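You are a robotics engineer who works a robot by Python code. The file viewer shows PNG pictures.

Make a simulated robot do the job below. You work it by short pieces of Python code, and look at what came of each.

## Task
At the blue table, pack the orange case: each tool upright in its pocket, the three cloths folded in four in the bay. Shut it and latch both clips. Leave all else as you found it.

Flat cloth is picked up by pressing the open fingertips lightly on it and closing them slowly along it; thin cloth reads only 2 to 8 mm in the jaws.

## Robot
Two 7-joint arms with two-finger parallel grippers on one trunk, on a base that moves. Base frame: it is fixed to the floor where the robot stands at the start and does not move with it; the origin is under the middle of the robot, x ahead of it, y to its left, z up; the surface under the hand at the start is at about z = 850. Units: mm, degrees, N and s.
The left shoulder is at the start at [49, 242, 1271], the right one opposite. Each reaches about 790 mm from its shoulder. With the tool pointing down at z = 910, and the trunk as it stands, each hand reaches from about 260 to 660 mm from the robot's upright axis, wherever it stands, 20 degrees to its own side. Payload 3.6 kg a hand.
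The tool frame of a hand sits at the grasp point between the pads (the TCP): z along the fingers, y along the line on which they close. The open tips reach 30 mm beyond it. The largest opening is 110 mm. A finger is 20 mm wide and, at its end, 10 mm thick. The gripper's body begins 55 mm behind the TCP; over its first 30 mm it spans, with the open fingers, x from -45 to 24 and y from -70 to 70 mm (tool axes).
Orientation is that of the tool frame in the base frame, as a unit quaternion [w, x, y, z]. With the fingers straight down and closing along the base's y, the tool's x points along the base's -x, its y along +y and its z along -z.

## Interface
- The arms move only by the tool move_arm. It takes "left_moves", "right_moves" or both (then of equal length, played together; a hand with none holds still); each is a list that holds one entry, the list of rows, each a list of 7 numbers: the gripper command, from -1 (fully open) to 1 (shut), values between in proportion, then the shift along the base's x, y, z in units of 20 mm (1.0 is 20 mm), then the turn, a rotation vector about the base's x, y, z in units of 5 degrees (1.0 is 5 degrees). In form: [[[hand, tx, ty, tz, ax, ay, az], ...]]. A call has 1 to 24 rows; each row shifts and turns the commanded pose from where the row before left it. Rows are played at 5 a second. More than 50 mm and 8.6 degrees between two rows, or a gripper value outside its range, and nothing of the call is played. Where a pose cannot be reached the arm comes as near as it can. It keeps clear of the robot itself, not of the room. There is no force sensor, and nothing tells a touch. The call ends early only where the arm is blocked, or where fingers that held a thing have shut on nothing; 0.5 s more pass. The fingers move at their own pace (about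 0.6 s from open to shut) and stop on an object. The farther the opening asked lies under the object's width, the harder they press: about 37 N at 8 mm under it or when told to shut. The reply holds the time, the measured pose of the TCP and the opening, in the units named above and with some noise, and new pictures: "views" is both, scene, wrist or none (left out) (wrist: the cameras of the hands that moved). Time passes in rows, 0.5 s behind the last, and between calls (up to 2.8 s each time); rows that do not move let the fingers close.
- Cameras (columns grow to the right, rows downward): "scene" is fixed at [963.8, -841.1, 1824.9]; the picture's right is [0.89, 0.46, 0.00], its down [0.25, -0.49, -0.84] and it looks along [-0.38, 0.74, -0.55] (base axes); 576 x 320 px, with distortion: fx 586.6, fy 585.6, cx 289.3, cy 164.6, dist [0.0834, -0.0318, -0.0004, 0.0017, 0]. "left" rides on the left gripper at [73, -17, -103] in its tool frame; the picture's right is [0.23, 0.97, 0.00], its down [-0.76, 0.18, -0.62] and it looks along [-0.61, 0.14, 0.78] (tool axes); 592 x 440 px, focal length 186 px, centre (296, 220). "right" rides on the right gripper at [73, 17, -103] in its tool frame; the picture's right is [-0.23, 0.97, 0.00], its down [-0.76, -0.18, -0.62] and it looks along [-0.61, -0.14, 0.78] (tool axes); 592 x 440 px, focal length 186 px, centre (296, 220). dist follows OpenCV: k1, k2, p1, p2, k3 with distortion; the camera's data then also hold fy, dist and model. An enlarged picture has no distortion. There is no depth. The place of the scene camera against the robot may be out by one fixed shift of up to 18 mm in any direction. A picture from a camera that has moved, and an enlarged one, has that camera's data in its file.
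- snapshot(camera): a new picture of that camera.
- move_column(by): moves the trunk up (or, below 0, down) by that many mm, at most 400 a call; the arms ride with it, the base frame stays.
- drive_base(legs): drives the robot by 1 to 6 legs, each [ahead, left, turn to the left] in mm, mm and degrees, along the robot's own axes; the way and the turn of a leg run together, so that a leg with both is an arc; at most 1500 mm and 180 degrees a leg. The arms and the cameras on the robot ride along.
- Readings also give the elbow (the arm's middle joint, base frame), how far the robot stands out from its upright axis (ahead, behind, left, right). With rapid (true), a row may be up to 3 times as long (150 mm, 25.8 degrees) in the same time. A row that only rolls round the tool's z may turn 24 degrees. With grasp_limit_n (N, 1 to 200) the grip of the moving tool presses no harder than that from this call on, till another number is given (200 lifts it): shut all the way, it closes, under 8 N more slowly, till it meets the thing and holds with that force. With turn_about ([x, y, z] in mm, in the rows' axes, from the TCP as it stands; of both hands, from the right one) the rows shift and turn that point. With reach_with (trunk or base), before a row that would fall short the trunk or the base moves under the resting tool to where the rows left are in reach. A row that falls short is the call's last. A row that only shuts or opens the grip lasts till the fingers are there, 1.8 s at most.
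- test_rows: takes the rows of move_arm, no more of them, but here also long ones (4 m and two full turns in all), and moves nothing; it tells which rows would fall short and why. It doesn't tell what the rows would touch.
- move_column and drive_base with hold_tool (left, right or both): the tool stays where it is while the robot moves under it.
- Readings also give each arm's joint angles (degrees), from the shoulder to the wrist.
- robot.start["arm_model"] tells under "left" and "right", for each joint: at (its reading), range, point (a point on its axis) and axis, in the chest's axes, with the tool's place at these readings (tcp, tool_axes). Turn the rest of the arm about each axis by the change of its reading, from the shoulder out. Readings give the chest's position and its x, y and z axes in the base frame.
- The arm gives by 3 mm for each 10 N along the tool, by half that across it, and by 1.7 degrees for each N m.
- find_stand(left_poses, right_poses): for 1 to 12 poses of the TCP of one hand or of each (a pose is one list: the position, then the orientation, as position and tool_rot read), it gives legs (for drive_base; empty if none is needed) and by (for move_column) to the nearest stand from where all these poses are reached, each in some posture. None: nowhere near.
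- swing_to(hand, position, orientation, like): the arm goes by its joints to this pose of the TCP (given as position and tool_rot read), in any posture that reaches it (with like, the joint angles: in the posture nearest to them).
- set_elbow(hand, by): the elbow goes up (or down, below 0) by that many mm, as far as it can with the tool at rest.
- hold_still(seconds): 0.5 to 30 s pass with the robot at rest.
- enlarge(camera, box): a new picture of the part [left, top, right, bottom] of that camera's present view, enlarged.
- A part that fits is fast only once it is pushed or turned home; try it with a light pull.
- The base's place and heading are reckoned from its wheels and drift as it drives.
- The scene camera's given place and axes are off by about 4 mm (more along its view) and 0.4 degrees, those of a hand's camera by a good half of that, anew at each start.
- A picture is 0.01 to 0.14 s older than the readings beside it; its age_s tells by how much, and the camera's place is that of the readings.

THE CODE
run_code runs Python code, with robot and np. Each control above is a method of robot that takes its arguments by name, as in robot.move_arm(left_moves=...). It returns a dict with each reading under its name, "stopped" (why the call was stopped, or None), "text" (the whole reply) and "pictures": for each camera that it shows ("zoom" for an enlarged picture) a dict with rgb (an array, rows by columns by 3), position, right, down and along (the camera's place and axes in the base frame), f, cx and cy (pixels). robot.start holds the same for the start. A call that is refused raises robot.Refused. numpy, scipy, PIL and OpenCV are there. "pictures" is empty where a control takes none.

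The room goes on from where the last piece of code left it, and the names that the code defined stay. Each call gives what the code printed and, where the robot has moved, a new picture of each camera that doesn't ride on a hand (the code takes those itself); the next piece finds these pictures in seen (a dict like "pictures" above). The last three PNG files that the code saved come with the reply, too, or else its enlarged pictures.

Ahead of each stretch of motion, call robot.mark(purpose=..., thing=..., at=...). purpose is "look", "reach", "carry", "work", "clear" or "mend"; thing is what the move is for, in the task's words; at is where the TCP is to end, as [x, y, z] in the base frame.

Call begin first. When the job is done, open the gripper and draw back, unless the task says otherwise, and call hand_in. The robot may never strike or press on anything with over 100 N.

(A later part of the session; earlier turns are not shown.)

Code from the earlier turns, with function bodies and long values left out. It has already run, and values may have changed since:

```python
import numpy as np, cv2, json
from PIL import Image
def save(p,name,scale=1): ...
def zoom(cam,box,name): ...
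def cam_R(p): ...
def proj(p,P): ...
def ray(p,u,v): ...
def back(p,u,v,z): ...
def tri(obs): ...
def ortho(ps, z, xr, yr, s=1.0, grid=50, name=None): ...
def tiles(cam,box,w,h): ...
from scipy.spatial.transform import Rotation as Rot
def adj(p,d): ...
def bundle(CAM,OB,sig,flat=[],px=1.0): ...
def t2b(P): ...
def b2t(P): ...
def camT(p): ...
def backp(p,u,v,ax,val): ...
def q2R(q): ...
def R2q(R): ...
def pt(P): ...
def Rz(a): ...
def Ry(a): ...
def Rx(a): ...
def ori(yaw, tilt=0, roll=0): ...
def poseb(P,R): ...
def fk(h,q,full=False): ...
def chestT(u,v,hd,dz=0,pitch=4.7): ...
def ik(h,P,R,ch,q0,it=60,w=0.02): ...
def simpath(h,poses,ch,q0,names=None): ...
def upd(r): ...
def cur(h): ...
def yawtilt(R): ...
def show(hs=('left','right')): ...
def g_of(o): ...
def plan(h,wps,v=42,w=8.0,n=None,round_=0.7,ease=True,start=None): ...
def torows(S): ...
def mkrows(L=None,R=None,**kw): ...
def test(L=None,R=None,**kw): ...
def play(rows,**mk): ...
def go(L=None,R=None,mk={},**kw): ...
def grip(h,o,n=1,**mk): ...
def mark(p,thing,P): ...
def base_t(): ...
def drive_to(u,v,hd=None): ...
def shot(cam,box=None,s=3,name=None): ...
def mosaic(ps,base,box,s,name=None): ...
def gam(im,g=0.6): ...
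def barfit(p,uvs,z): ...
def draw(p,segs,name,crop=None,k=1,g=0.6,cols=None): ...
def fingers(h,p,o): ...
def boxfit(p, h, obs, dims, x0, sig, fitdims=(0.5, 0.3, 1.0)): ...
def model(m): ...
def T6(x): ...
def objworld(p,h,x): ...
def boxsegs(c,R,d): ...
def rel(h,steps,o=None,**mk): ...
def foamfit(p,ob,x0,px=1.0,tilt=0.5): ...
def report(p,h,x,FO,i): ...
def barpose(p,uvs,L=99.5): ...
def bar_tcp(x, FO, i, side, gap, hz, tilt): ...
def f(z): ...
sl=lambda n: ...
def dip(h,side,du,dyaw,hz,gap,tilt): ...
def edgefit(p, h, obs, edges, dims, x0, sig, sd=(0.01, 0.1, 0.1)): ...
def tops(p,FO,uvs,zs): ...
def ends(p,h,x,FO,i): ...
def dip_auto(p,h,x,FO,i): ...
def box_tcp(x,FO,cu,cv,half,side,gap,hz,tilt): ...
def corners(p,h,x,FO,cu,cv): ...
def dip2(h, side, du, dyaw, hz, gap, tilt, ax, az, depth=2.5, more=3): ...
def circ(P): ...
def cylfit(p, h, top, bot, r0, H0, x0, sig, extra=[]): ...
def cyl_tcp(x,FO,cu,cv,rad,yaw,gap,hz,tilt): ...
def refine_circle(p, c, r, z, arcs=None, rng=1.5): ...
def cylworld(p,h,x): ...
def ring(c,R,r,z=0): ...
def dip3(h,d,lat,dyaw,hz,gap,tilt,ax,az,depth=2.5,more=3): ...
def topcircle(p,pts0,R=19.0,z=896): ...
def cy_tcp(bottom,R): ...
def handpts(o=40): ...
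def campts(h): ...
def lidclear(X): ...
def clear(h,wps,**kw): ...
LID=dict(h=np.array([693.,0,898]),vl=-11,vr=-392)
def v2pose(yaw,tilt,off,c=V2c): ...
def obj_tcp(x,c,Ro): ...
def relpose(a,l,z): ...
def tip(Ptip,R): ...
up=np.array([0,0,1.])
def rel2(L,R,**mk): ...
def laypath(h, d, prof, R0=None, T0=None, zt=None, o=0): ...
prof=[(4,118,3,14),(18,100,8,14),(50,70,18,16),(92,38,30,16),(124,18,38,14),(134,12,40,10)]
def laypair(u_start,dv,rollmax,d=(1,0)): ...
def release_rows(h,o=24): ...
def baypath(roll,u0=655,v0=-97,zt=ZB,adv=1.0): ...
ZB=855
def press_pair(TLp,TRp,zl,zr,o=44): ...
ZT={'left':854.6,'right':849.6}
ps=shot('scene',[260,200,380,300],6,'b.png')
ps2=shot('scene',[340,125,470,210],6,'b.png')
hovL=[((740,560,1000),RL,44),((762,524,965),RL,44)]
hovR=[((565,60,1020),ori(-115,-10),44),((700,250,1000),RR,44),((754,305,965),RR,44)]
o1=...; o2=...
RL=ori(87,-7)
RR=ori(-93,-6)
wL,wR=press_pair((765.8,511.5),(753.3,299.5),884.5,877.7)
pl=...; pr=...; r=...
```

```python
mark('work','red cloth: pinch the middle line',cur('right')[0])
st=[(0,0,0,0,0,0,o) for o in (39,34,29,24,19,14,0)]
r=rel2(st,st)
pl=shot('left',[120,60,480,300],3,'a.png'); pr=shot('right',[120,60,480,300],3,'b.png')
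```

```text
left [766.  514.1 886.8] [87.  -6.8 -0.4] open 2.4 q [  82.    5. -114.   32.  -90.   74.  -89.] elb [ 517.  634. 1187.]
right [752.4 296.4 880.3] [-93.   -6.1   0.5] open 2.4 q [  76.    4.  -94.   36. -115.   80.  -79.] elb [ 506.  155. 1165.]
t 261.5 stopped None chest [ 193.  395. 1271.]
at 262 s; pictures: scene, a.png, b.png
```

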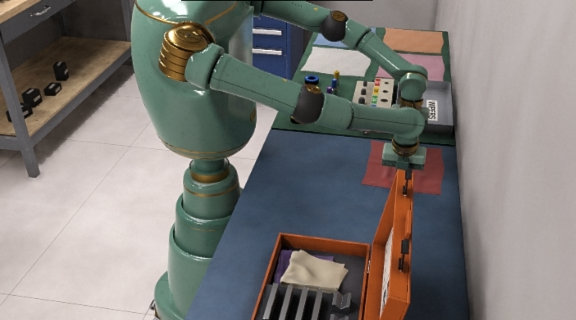

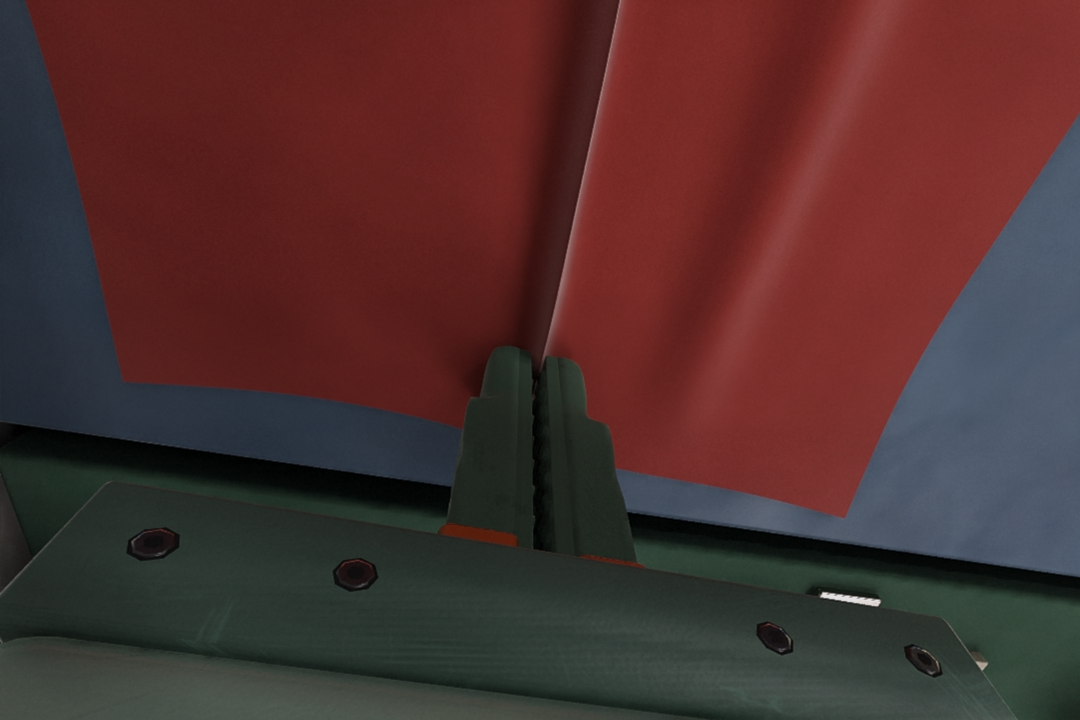

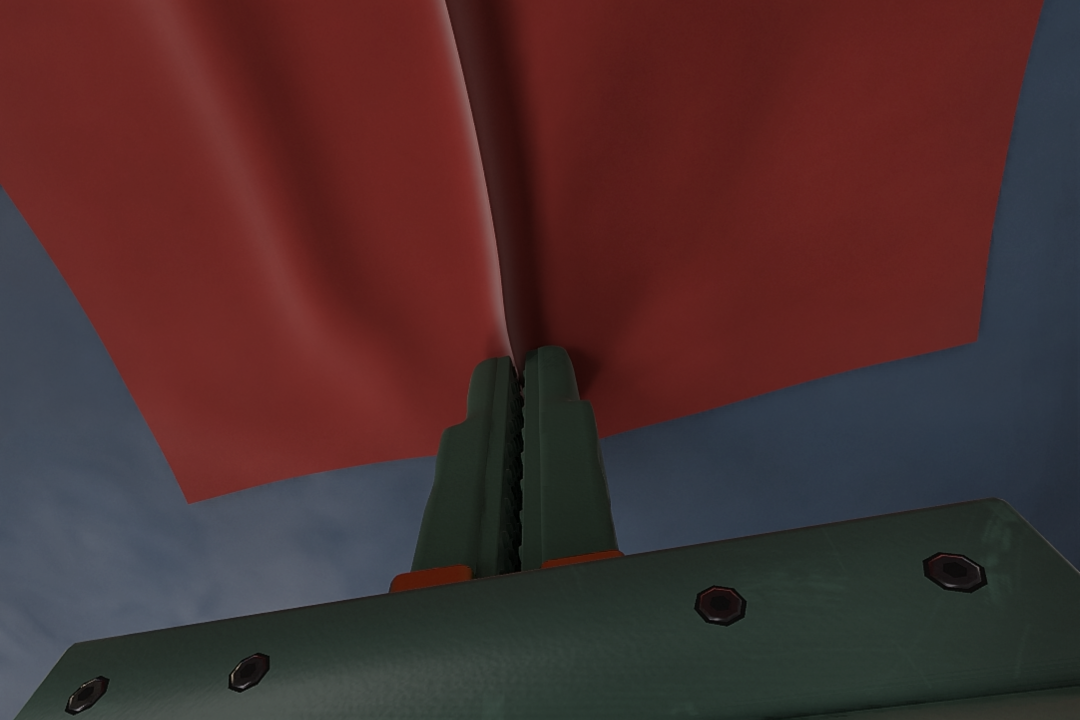

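```python
PL,RL0=cur('left'); PR,RR0=cur('right')
TL=PL+RL0[:,2]*30; TR=PR+RR0[:,2]*30; print(TL,TR,np.linalg.norm((TL-TR)[:2]))
RL=ori(90,-7); RR=ori(-90,-6)
dv=np.linalg.norm((TL-TR)[:2]); vm=(TL[1]+TR[1])/2
eL=tip((452,vm+dv/2,ZT['left']+141),RL); eR=tip((450,vm-dv/2,ZT['right']+141),RR)
wL=[(PL+(-3,0,40),RL0,0,20),(PL+(-25,0,110),RL0,0,30),(PL+(-80,0,143),RL0,0,34),(eL+(60,0,3),RL,0,38),(eL,RL,0,20)]
wR=[(PR+(-3,0,40),RR0,0,20),(PR+(-25,0,110),RR0,0,30),(PR+(-80,0,143),RR0,0,34),(eR+(60,0,3),RR,0,38),(eR,RR,0,20)]
r=test(L=wL,R=wR); print(r['text'][:200])
if 'every row' in r['text']:
    mark('work','red cloth: fold in half',eR)
    r=go(L=wL,R=wR)
    ps=shot('scene',[220,60,420,220],4,'b.png'); pl=shot('left',None,1,'a.png'); pr=shot('right',None,1,'c.png')
```

```text
[766.0644458  510.56535716 857.01326602] [752.80029616 299.52748473 850.46902304] 211.454300658292
16 rows: every row is in reach
every row is in reach
left [ 451.6  515.5 1023.4] [90.1 -7.2  0.3] open 2.4 q [ 108.   38. -118.  140. -120.   73.   -9.] elb [ 472.  808. 1319.]
right [ 450.1  295.9 1017.7] [-89.8  -6.1  -0.3] open 2.4 q [  86.   37.  -96.  137. -133.   97.  -20.] elb [ 473.  -12. 1228.]
t 265.2 stopped None chest [ 193.  395. 1271.]
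at 266 s; pictures: scene, b.png, a.png, c.png
```

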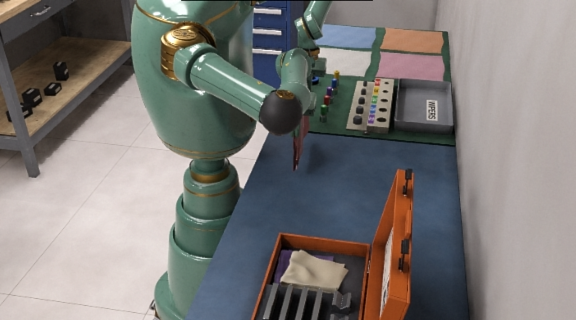

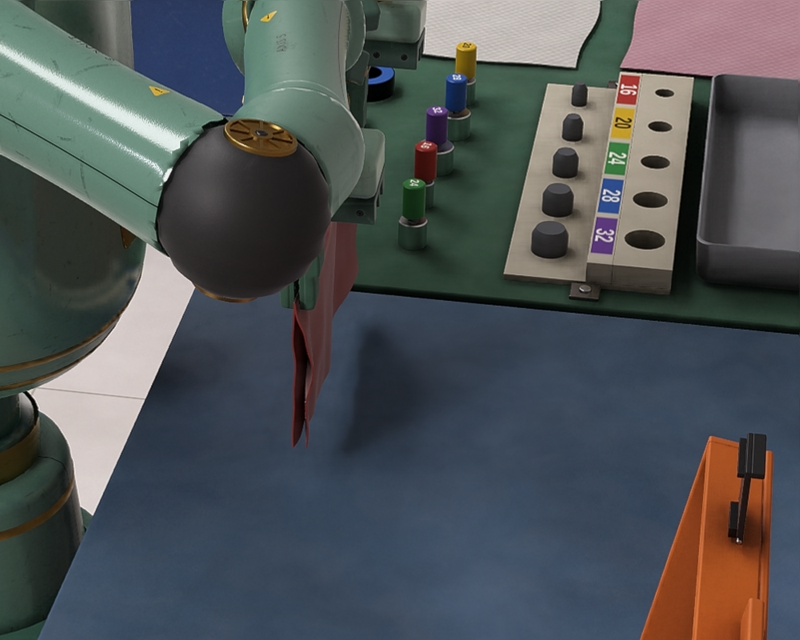

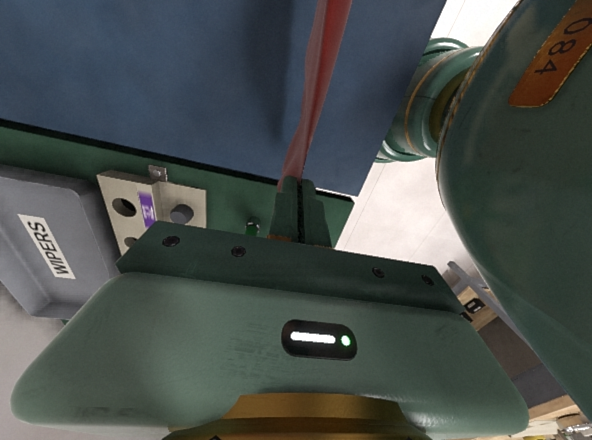

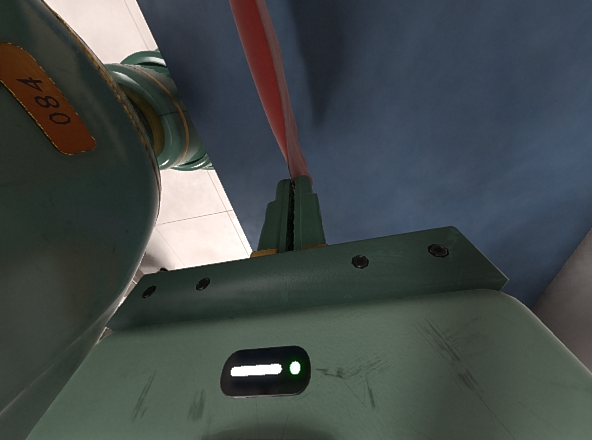

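```python
pf=[(a,hh,ro*36/40,sp) for a,hh,ro,sp in prof]
wL=laypath('left',(1,0),pf); wR=laypath('right',(1,0),pf)
r=test(L=wL,R=wR); print(r['text'][:300])
if 'every row' in r['text']:
    mark('work','red cloth: lay it down doubled',wR[-1][0])
    r=go(L=wL,R=wR)
    ps=shot('scene',[250,80,450,240],4,'b.png'); pl=shot('left',None,1,'a.png'); pr=shot('right',None,1,'c.png')
```

```text
17 rows: every row is in reach
every row is in reach
left [603.2 514.8 890.2] [94.4 -6.  36.4] open 2.4 q [  84.   14. -120.   57.  -80.   97.  -85.] elb [ 516.  685. 1197.]
right [602.1 296.1 885.8] [-93.6  -4.8 -36.5] open 2.4 q [  76.   11. -104.   51. -100.  108.  -87.] elb [ 503.  121. 1163.]
t 270.4 stopped None chest [ 193.  395. 1271.]
at 271 s; pictures: scene, b.png, a.png, c.png
```

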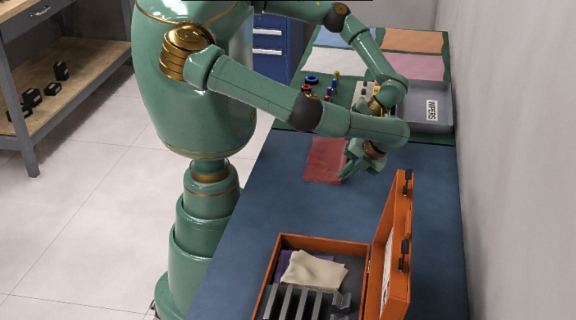

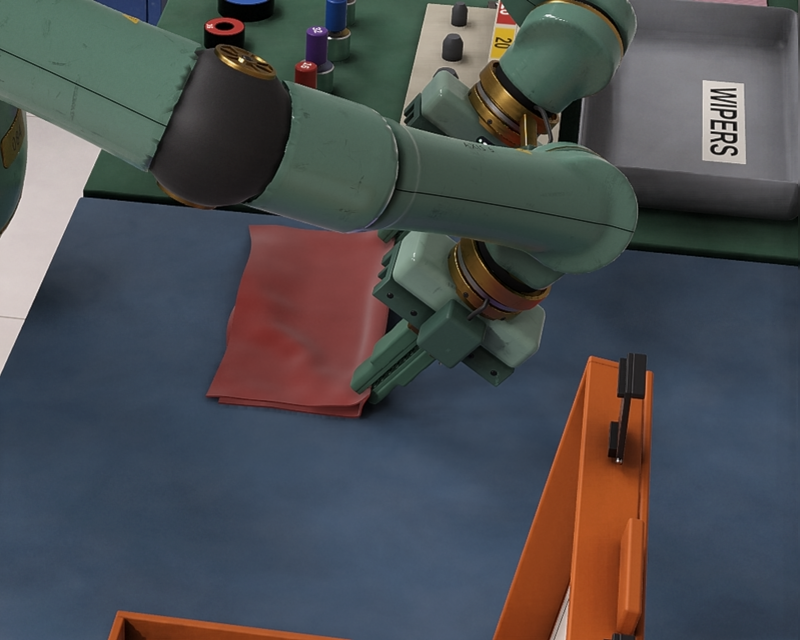

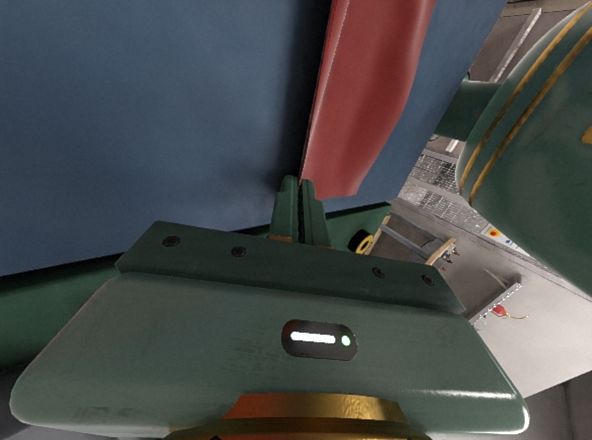

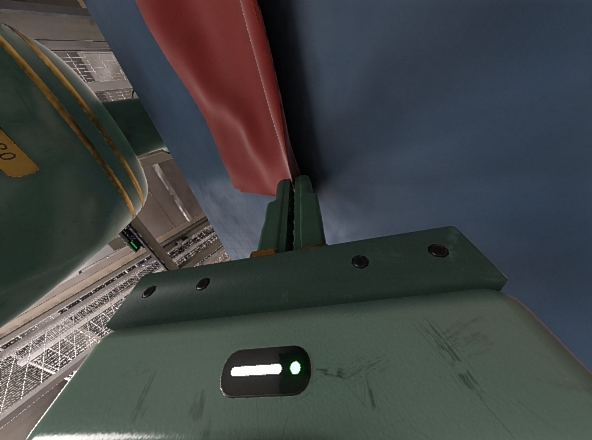

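```python
mark('clear','red cloth',(530,403,1000))
r=rel2(release_rows('left'),release_rows('right'))
PL,RL1=cur('left'); PR,RR1=cur('right')
wL=[(PL+(5,20,60),ori(90,-7,22),30,30),((600,630,1040),ori(90,-7),44,30)]
wR=[(PR+(0,10,55),ori(-80,-4,-22),36,30),((520,403,1000),ori(0),50,30)]
r=test(L=wL,R=wR); print(r['text'][:300])
if 'every row' in r['text']:
    mark('reach','red cloth: middle of the doubled cloth',(520,403,1000))
    r=go(L=wL,R=wR)
    pr=shot('right',[100,0,500,300],3,'b.png'); ps=shot('scene',[280,110,400,200],6,'a.png')
    o2=ortho(pr,854,(420,640),(250,570),3,25,'c.png')
```

```text
left [620.1 518.5 920.4] [94.4 -6.  36.4] open 24.0 q [  87.   14. -120.   55.  -80.  102.  -88.] elb [ 520.  684. 1214.]
right [618.5 293.  915.2] [-93.5  -5.  -36.5] open 24.0 q [  79.   10. -105.   49. -100.  112.  -90.] elb [ 509.  122. 1180.]
t 272.2 stopped None chest [ 194.  395. 1271.]
15 rows: every row is in reach
every row is in reach
left [ 599.4  630.3 1039.8] [89.9 -6.9  0.4] open 44.0 q [ 114.   51. -122.  111. -102.   76.  -57.] elb [ 425.  863. 1324.]
right [520.3 402.5 999.5] [-0.1 -0.1 -0.1] open 49.2 q [  96.   10. -106.  107. -119.   89. -110.] elb [ 522.  124. 1268.]
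t 275.8 stopped None chest [ 193.  395. 1271.]
at 276 s; pictures: scene, b.png, a.png, c.png
```

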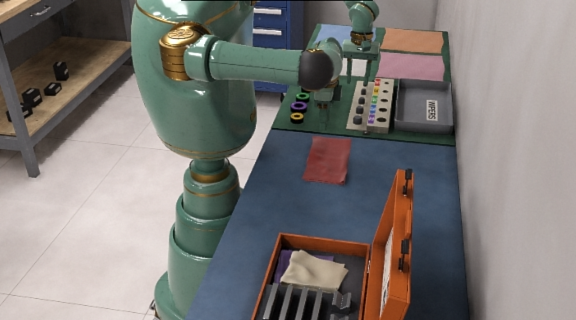

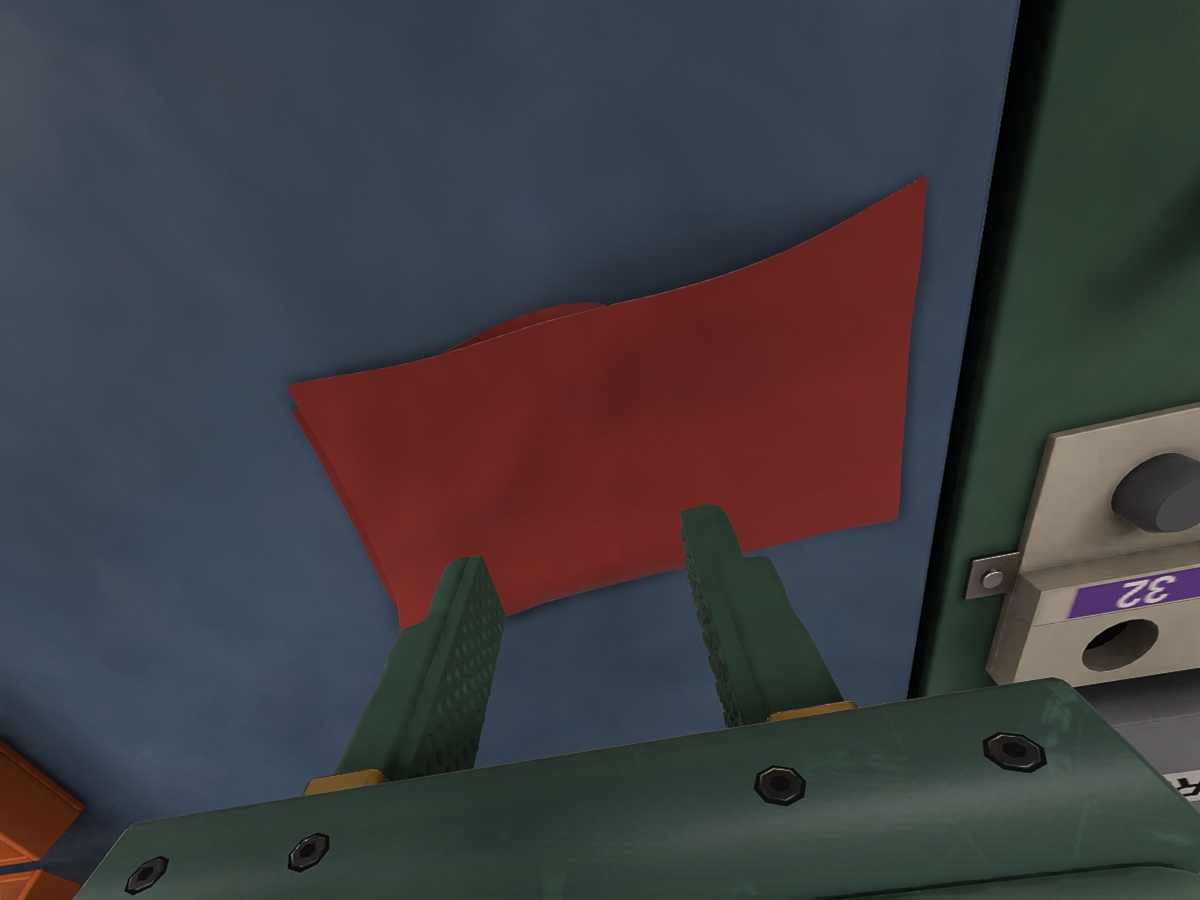

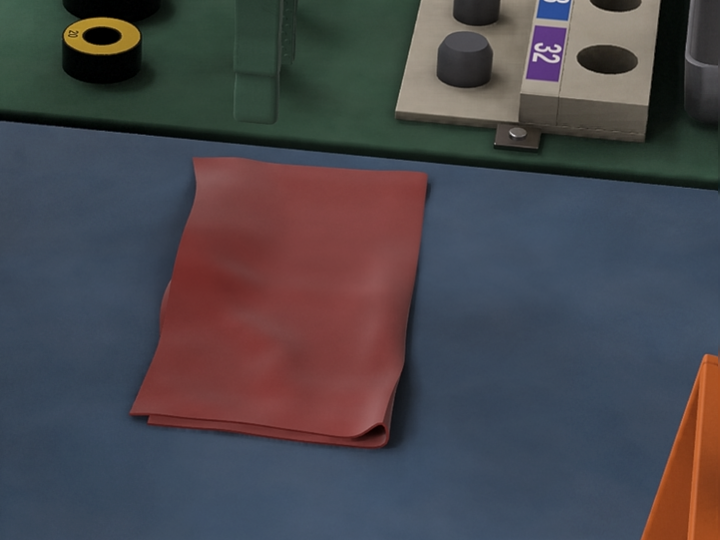

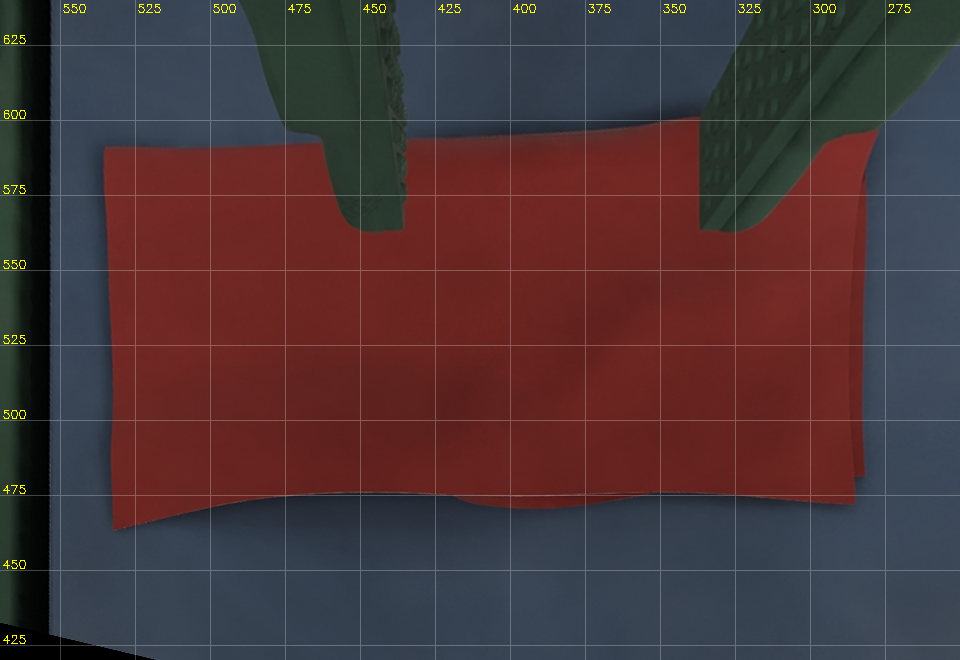

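```python
R0=ori(0); Pg=np.array([526,406.5,877.3])
w=[(Pg+up*45,R0,50,35),(Pg+up*8,R0,50,16),(Pg,R0,50,5)]
r=test(R=w); print(r['text'][:200])
if 'every row' in r['text']:
    mark('reach','red cloth: middle of the doubled cloth',Pg)
    r=go(R=w)
    pr=shot('right',[120,40,480,300],3,'b.png')
    o2=ortho(pr,854,(420,640),(250,570),3,25,'c.png')
```

```text
9 rows: every row is in reach
every row is in reach
right [525.7 407.  879.6] [-0.1  0.2 -0.1] open 49.2 q [  82.    6. -114.   94. -128.   79. -109.] elb [ 513.  144. 1191.]
t 277.7 stopped None chest [ 193.  395. 1271.]
at 278 s; pictures: scene, b.png, c.png
```

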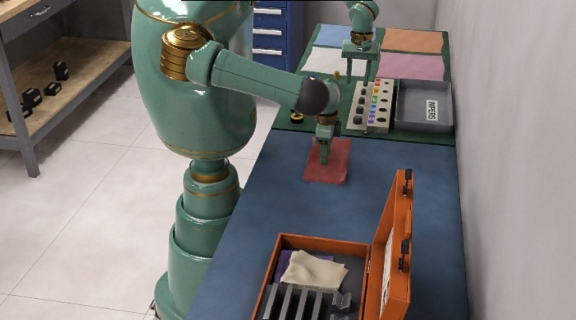

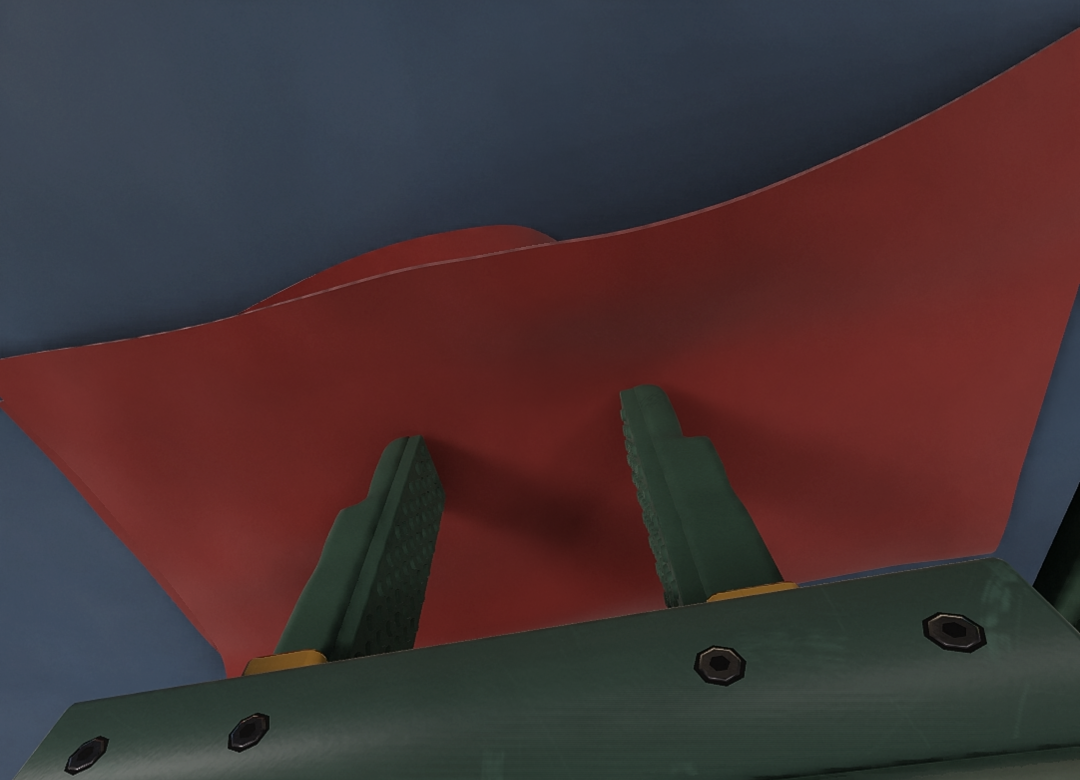

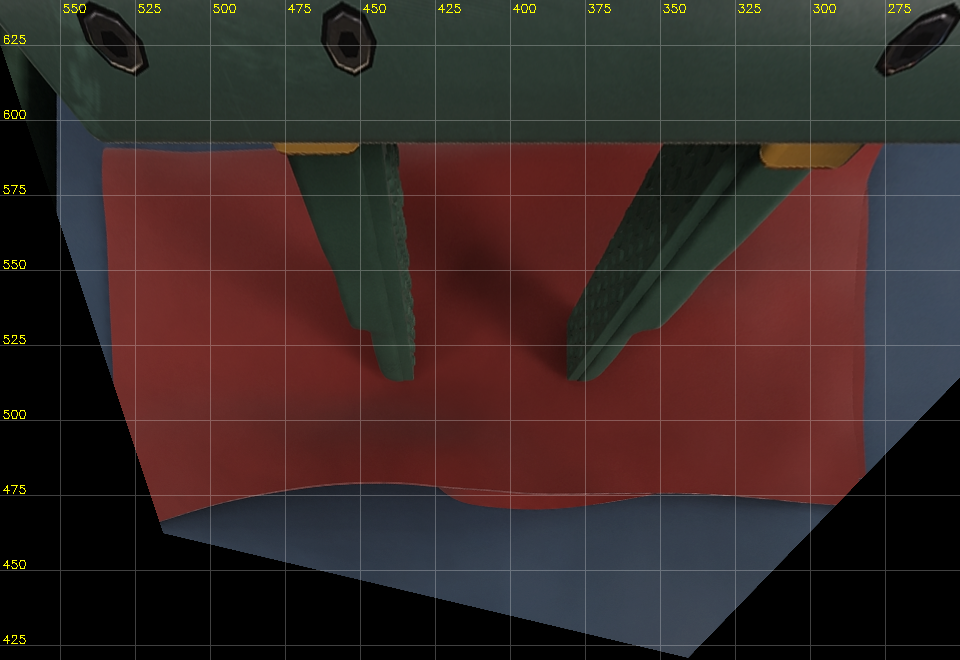

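```python
mark('work','red cloth: fold in four',(526,406,1040))
r=rel('right',[(0,0,0,0,0,0,o) for o in (44,38,32,26,20,14,0)])
pr=shot('right',[120,40,480,300],3,'b.png')
```

```text
right [525.8 407.1 879.6] [ 0.1  0.3 -0. ] open 8.0 q [  82.    6. -114.   94. -128.   79. -109.] elb [ 513.  144. 1191.]
t 280.9 stopped None chest [ 193.  395. 1271.]
at 281 s; pictures: scene, b.png
```

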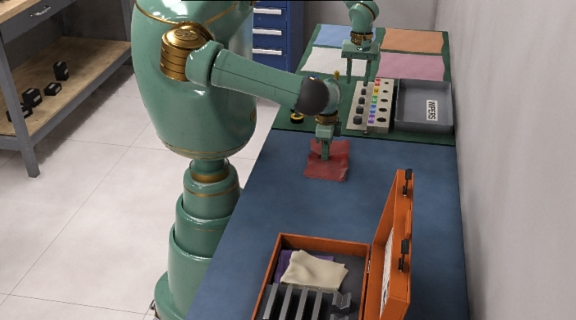

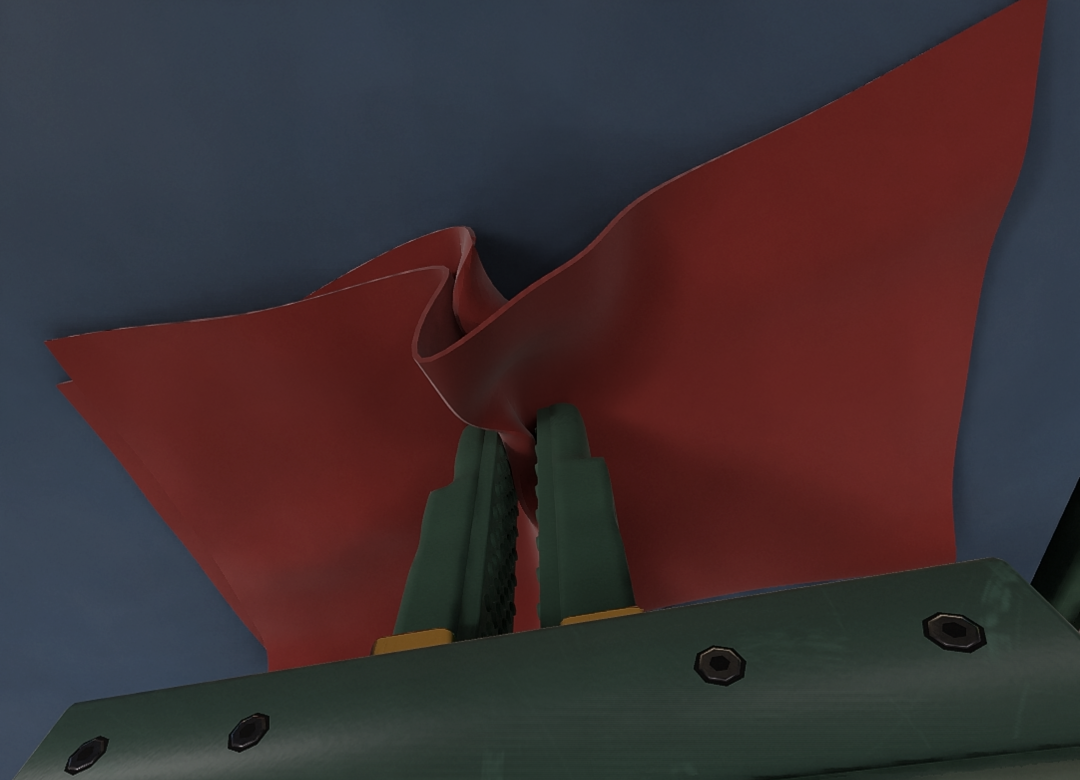

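```python
pr=shot('right',[220,90,360,260],6,'b.png'); ps=shot('scene',[290,125,370,190],6,'a.png')
show()
```

```text
left [ 599.   630.4 1039.6] [89.9 -6.9  0.2] open 44.0 q [ 114.   51. -122.  111. -102.   76.  -57.] elb [ 425.  863. 1324.]
right [525.8 407.1 879.6] [ 0.1  0.3 -0. ] open 8.0 q [  82.    6. -114.   94. -128.   79. -109.] elb [ 513.  144. 1191.]
t 280.9 stopped None chest [ 193.  395. 1271.]
at 281 s; pictures: b.png, a.png
```

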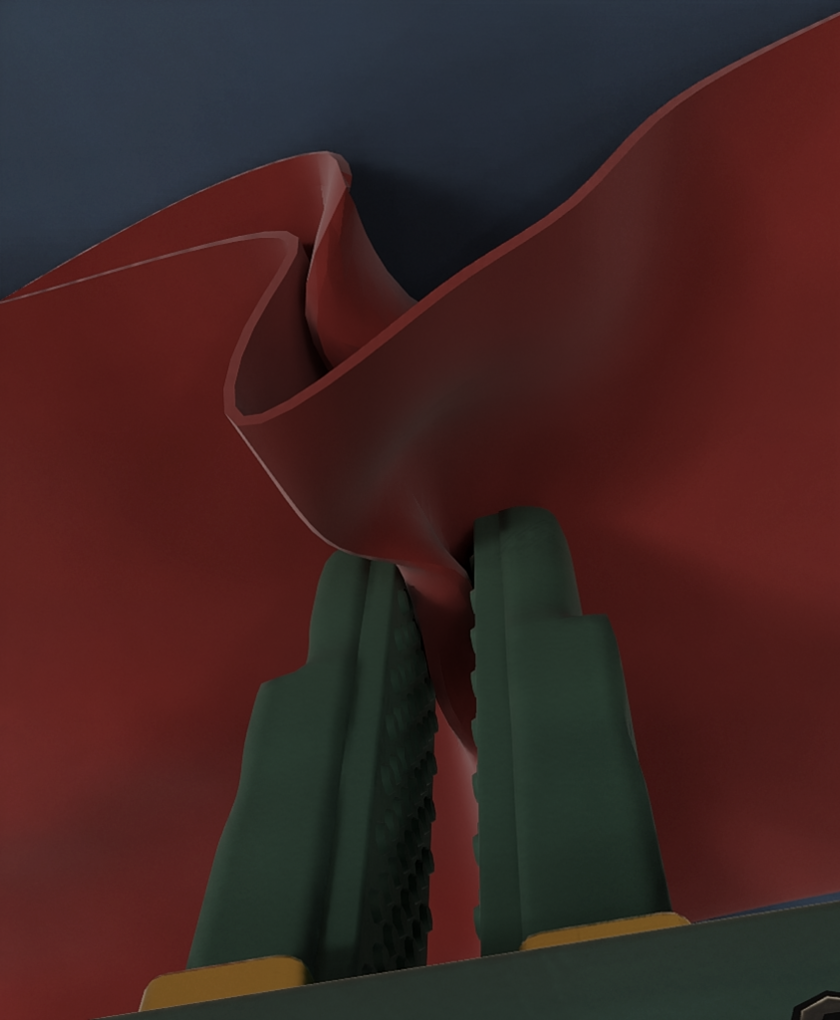

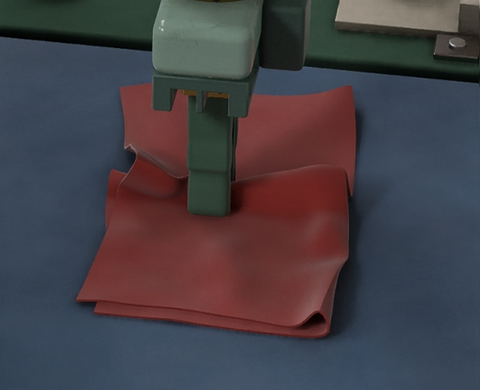

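```python
P,R=cur('right')
w=[(P+up*30,R0,0,15),(P+up*110,R0,0,26),(P+up*162,R0,0,22)]
r=go(R=w)
pr=shot('right',[180,60,420,300],3,'b.png'); ps=shot('scene',[280,95,380,195],6,'a.png'); pl=shot('left',[200,0,592,220],2,'c.png')
```

```text
right [ 525.9  406.7 1039.5] [-0.  -0.1 -0.1] open 7.6 q [ 100.   10. -103.  106. -116.   92. -112.] elb [ 521.  124. 1293.]
t 283.3 stopped None chest [ 193.  395. 1272.]
at 284 s; pictures: scene, b.png, a.png, c.png
```

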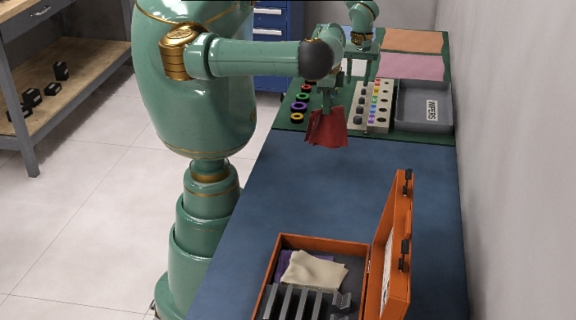

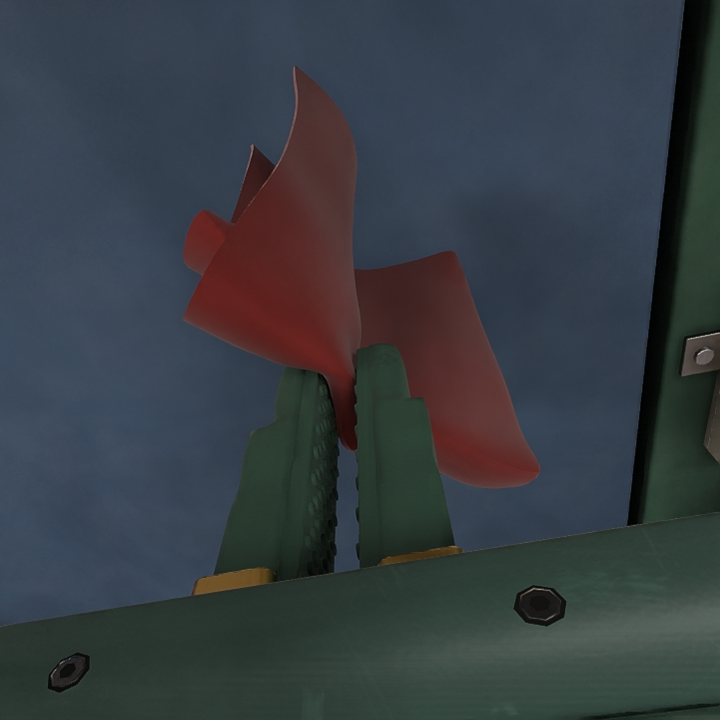

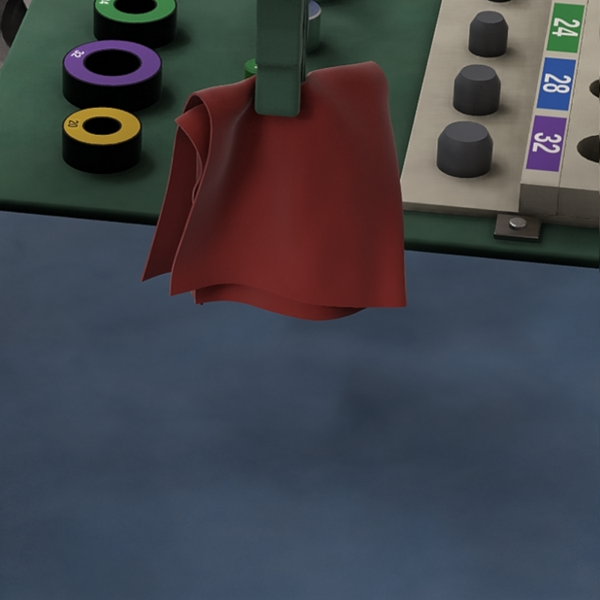

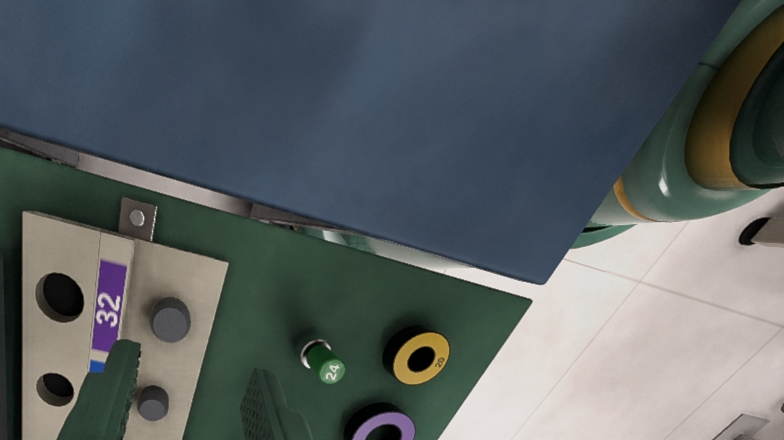

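```python
for n,(a,b),(c,d) in [('near top',(185,318),(190,97)),('inner',(195,225),(178,120)),('far top',(538,468),(372,62)),('bot +v',(295,67),(142,280)),('bot -v',(253,146),(171,294)),('bot far',(455,252),(406,305)),('tips',(322,375),(256,114))]:
    X,e=tri([(pr,a,b),(ps,c,d)]); print(n,X.round(),np.round(e,1))
print(cur('right')[0], back(ps,406,305,895).round(), back(pr,455,252,895).round())
```

```text
near top [ 483.  379. 1032.] [7.4 7.4]
inner [ 473.  383. 1015.] [3.9 3.9]
far top [ 555.  452. 1019.] [1.9 1.9]
bot +v [454. 403. 911.] [3.9 3.9]
bot -v [472. 383. 917.] [3.8 3.8]
bot far [561. 459. 868.] [17.4 17.4]
tips [ 511.  400. 1016.] [6.7 6.7]
[ 525.91286097  406.7080927  1039.5       ] [580. 430. 895.] [535. 451. 895.]
at 284 s; pictures: none, as the robot has not moved
```

```python
print(LID,ZB)
Y=-122
Rb=ori(Y)
def rollu(R,deg): return Rot.from_rotvec(np.cross(up,[-1,0,0])*np.radians(deg)).as_matrix()@R
T0=np.array([654,-88,0.])
w0=[((540,300,1075),ori(-20),0,30),((565,60,1085),ori(-85),0,32),(tip((625,-70,1050),rollu(Rb,8)),rollu(Rb,8),0,25),(tip((652,-88,1012),rollu(Rb,12)),rollu(Rb,12),0,16)]
pf=[(-2,135,14,10),(2,113,16,10),(24,106,18,12),(58,96,21,14),(88,72,25,14),(108,46,28,12),(118,34,29,8)]
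w1=laypath('right',(-1,0),pf,R0=Rb,T0=T0,zt=ZB)
clear('right',w0+w1)
r=test(R=w0); print(r['text'][:300])
print([ (p.round(),) for p,_,_,_ in w1])
```

```text
{'h': array([693.,   0., 898.]), 'vl': -11, 'vr': -392} 855
lid [397, 391, 372, 349, 328, 308, 283, 259, 237, 213, 188, 167, 142, 119, 103, 94, 80, 71, 64, 56, 47, 39, 33, 29, 26, 25, 26, 32, 42, 53, 65, 77, 87, 96, 104, 111, 116, 122, 126, 130, 131] 
wall min 213.0 z min 875.0
23 rows: every row is in reach
every row is in reach
[(array([ 649.,  -88., 1019.]),), (array([644., -88., 997.]),), (array([621., -88., 990.]),), (array([585., -88., 979.]),), (array([553., -88., 954.]),), (array([532., -88., 927.]),), (array([521., -88., 915.]),)]
at 284 s; pictures: scene
```

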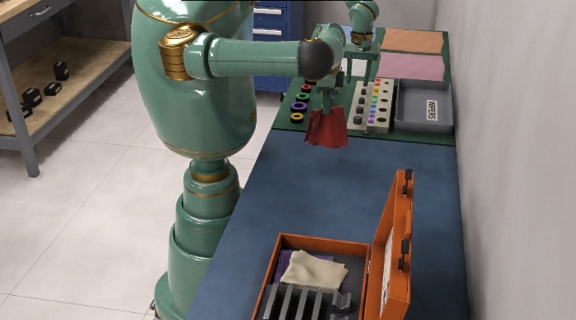

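```python
mark('carry','red cloth',w1[-1][0])
r=go(R=w0)
pr=shot('right',[160,40,440,300],3,'b.png'); ps=shot('scene',[260,170,400,300],5,'a.png')
```

```text
right [ 646.   -87.6 1041. ] [-121.4   -6.3   10.6] open 3.2 q [  95.   74.  -98.   90. -118.   83.  -65.] elb [ 323. -139. 1267.]
t 289.4 stopped None chest [ 193.  395. 1272.]
at 290 s; pictures: scene, b.png, a.png
```

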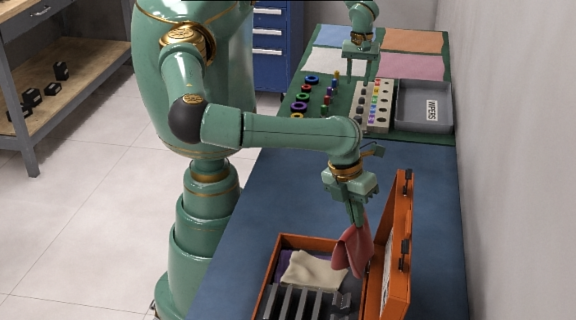

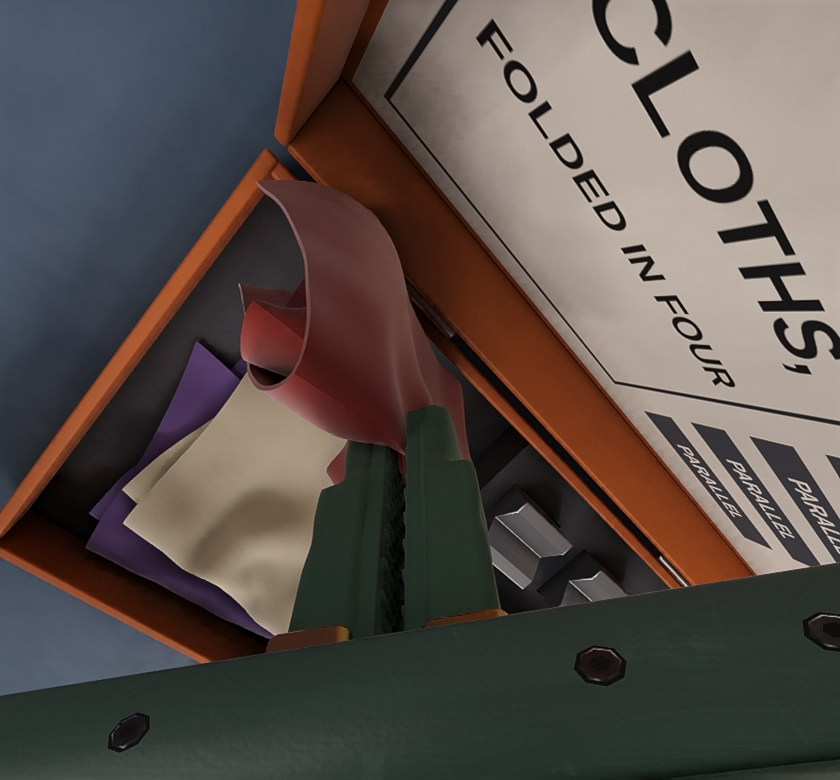

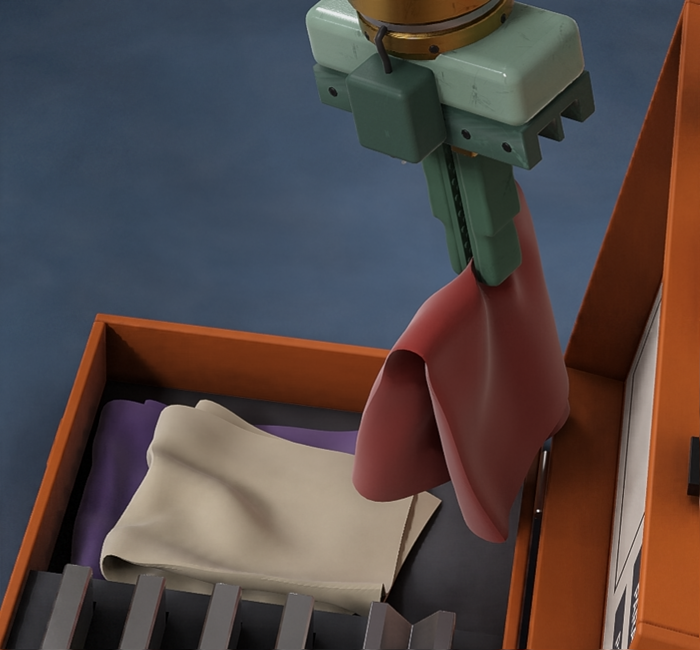

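```python
P,R=cur('right'); T=P+R[:,2]*30; print('tip',T.round(), 'scene proj',proj(ps,T)[0].round(), 'backp',back(ps,480,272,T[2]+3).round())
for z in (900,915,930):
    print(z,'A',back(pr,258,182,z).round(),'B',back(pr,240,285,z).round(),'A2',back(pr,375,215,z).round(),'A3',back(pr,462,380,z).round(),'B3',back(pr,328,470,z).round(),'| S1',back(ps,365,495,z).round(),'S2',back(ps,505,540,z).round(),'S3',back(ps,568,410,z).round())
for z in (990,1005,1020,1035):
    print(z,'loop',back(pr,265,387,z).round(),'crease end',back(ps,408,350,z).round(),'near top',back(ps,520,185,z).round())
for n,(a,b),(c,d) in [('purple',(197,342),(385,430)),('cream front left',(123,490),(203,402)),('case corner',(0,540),(99,315))]:
    X,e=tri([(pr,a,b),(ps,c,d)]); print(n,X.round(),np.round(e,1))
```

```text
tip [ 652.  -88. 1012.] scene proj [484. 285.] backp [ 650.  -83. 1015.]
900 A [673. -14. 900.] B [640. -30. 900.] A2 [696. -53. 900.] A3 [ 675. -126.  900.] B3 [ 601. -108.  900.] | S1 [ 608. -108.  900.] S2 [ 672. -124.  900.] S3 [693. -34. 900.]
915 A [673. -15. 915.] B [642. -30. 915.] A2 [695. -52. 915.] A3 [ 675. -121.  915.] B3 [ 606. -104.  915.] | S1 [ 609. -124.  915.] S2 [ 673. -140.  915.] S3 [693. -51. 915.]
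930 A [673. -16. 930.] B [644. -31. 930.] A2 [693. -51. 930.] A3 [ 675. -115.  930.] B3 [ 610. -100.  930.] | S1 [ 611. -140.  930.] S2 [ 673. -155.  930.] S3 [693. -68. 930.]
990 loop [636. -52. 990.] crease end [ 623. -111.  990.] near top [660.  14. 990.]
1005 loop [ 640.  -51. 1005.] crease end [ 625. -128. 1005.] near top [ 661.   -5. 1005.]
1020 loop [ 643.  -49. 1020.] crease end [ 626. -146. 1020.] near top [ 661.  -25. 1020.]
1035 loop [ 647.  -48. 1035.] crease end [ 627. -163. 1035.] near top [ 662.  -45. 1035.]
purple [605. -30. 870.] [3. 3.]
cream front left [523. -44. 883.] [0.4 0.4]
case corner [469. -13. 899.] [4.7 4.7]
at 290 s; pictures: none, as the robot has not moved
```

```python
Y=-110; Rb=ori(Y); T0=np.array([654,-99,0.])
w1=laypath('right',(-1,0),[(0,140,16,9),(2,122,18,8)],R0=Rb,T0=T0,zt=ZB)
clear('right',w1)
r=test(R=w1); print(r['text'][:200])
if 'every row' in r['text']:
    r=go(R=w1)
    pr=shot('right',[160,40,440,300],3,'b.png'); ps=shot('scene',[270,200,390,310],6,'a.png')
```

```text
lid [32, 32, 30, 29, 28, 27, 27, 27] 
wall min 213.0 z min 968.0
7 rows: every row is in reach
every row is in reach
right [ 643.   -99.7 1005.3] [-109.1   -6.3   16.7] open 3.2 q [  89.   76.  -98.   92. -116.   69.  -72.] elb [ 307. -145. 1257.]
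t 292.1 stopped None chest [ 193.  395. 1272.]
at 292 s; pictures: scene, b.png, a.png
```

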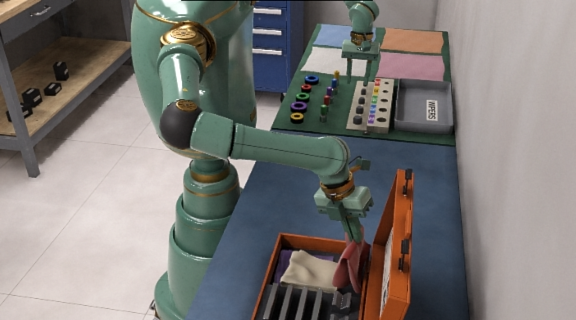

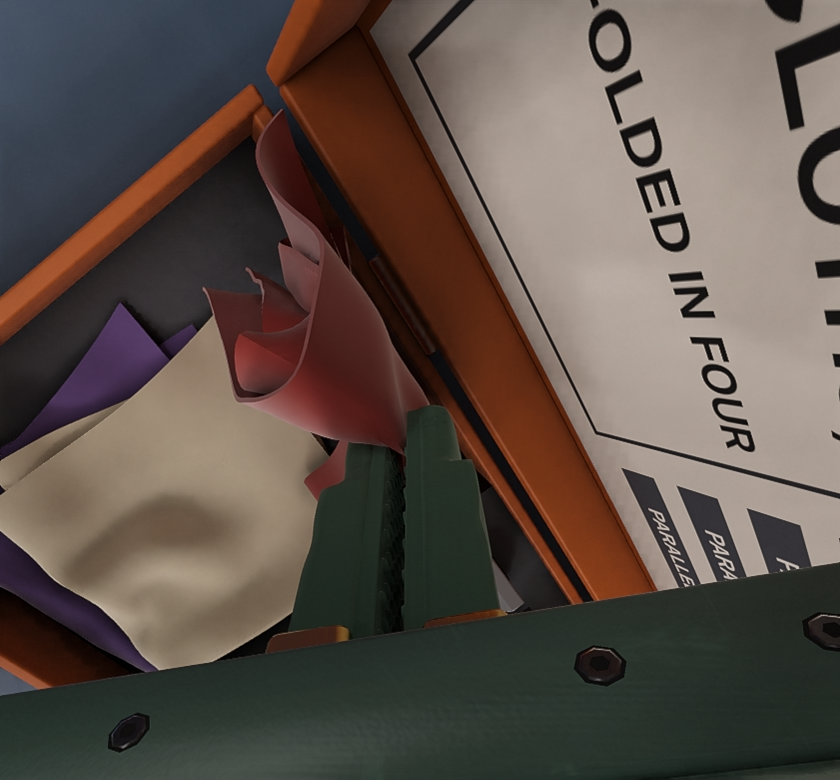

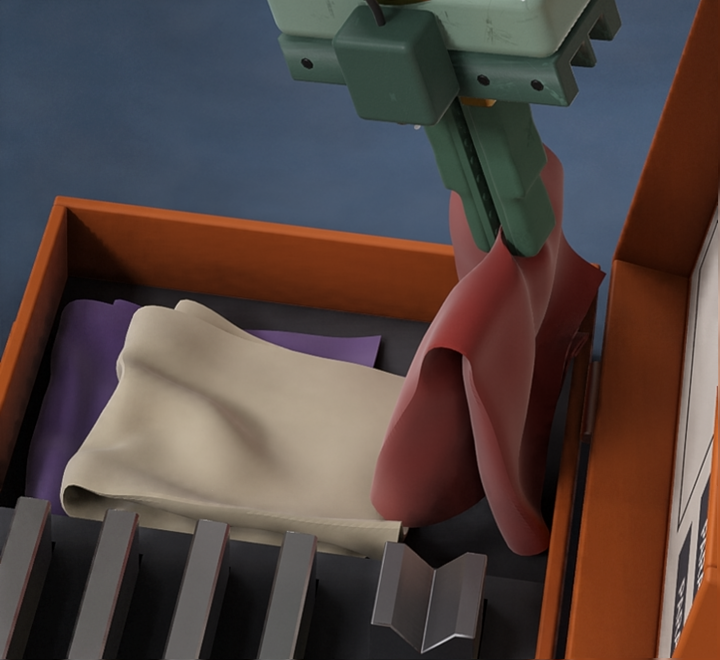

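```python
for z in (865,875,885):
    print(z,'B',back(pr,205,289,z).round(),'B2',back(pr,248,269,z).round(),'C',back(pr,281,243,z).round(),'A',back(pr,280,112,z).round(),'B3',back(pr,305,482,z).round(),'| S1',back(ps,375,500,z).round(),back(ps,410,525,z).round(),'S2',back(ps,535,555,z).round())
```

```text
865 B [628. -43. 865.] B2 [647. -47. 865.] C [663. -47. 865.] A [690. -16. 865.] B3 [ 606. -131.  865.] | S1 [ 609. -118.  865.] [ 624. -128.  865.] S2 [ 671. -134.  865.]
875 B [629. -43. 875.] B2 [647. -47. 875.] C [662. -47. 875.] A [688. -16. 875.] B3 [ 608. -127.  875.] | S1 [ 610. -128.  875.] [ 625. -138.  875.] S2 [ 672. -144.  875.]
885 B [630. -42. 885.] B2 [647. -46. 885.] C [662. -47. 885.] A [687. -17. 885.] B3 [ 610. -123.  885.] | S1 [ 611. -138.  885.] [ 626. -148.  885.] S2 [ 672. -154.  885.]
at 292 s; pictures: none, as the robot has not moved
```

```python
pf=[(24,116,19,10),(54,108,21,13),(84,92,23,14),(112,68,26,14),(132,48,28,11),(141,39,29,7)]
w1=laypath('right',(-1,0),pf,R0=Rb,T0=T0,zt=ZB)
clear('right',w1)
r=test(R=w1); print(r['text'][:200])
if 'every row' in r['text']:
    mark('carry','red cloth',w1[-1][0])
    r=go(R=w1)
    pr=shot('right',[160,40,440,300],3,'b.png'); ps=shot('scene',[260,200,380,310],6,'a.png')
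```

```text
lid [27, 29, 36, 45, 55, 66, 77, 88, 98, 108, 117, 125, 132, 139, 144, 149, 152, 154] 
wall min 225.0 z min 879.0
17 rows: every row is in reach
every row is in reach
right [498.3 -99.3 920.8] [-107.7   -9.7   27.5] open 3.2 q [  78.   99. -112.  116. -138.   33.  -39.] elb [ 183. -159. 1263.]
t 296.1 stopped None chest [ 194.  395. 1268.]
at 296 s; pictures: scene, b.png, a.png
```

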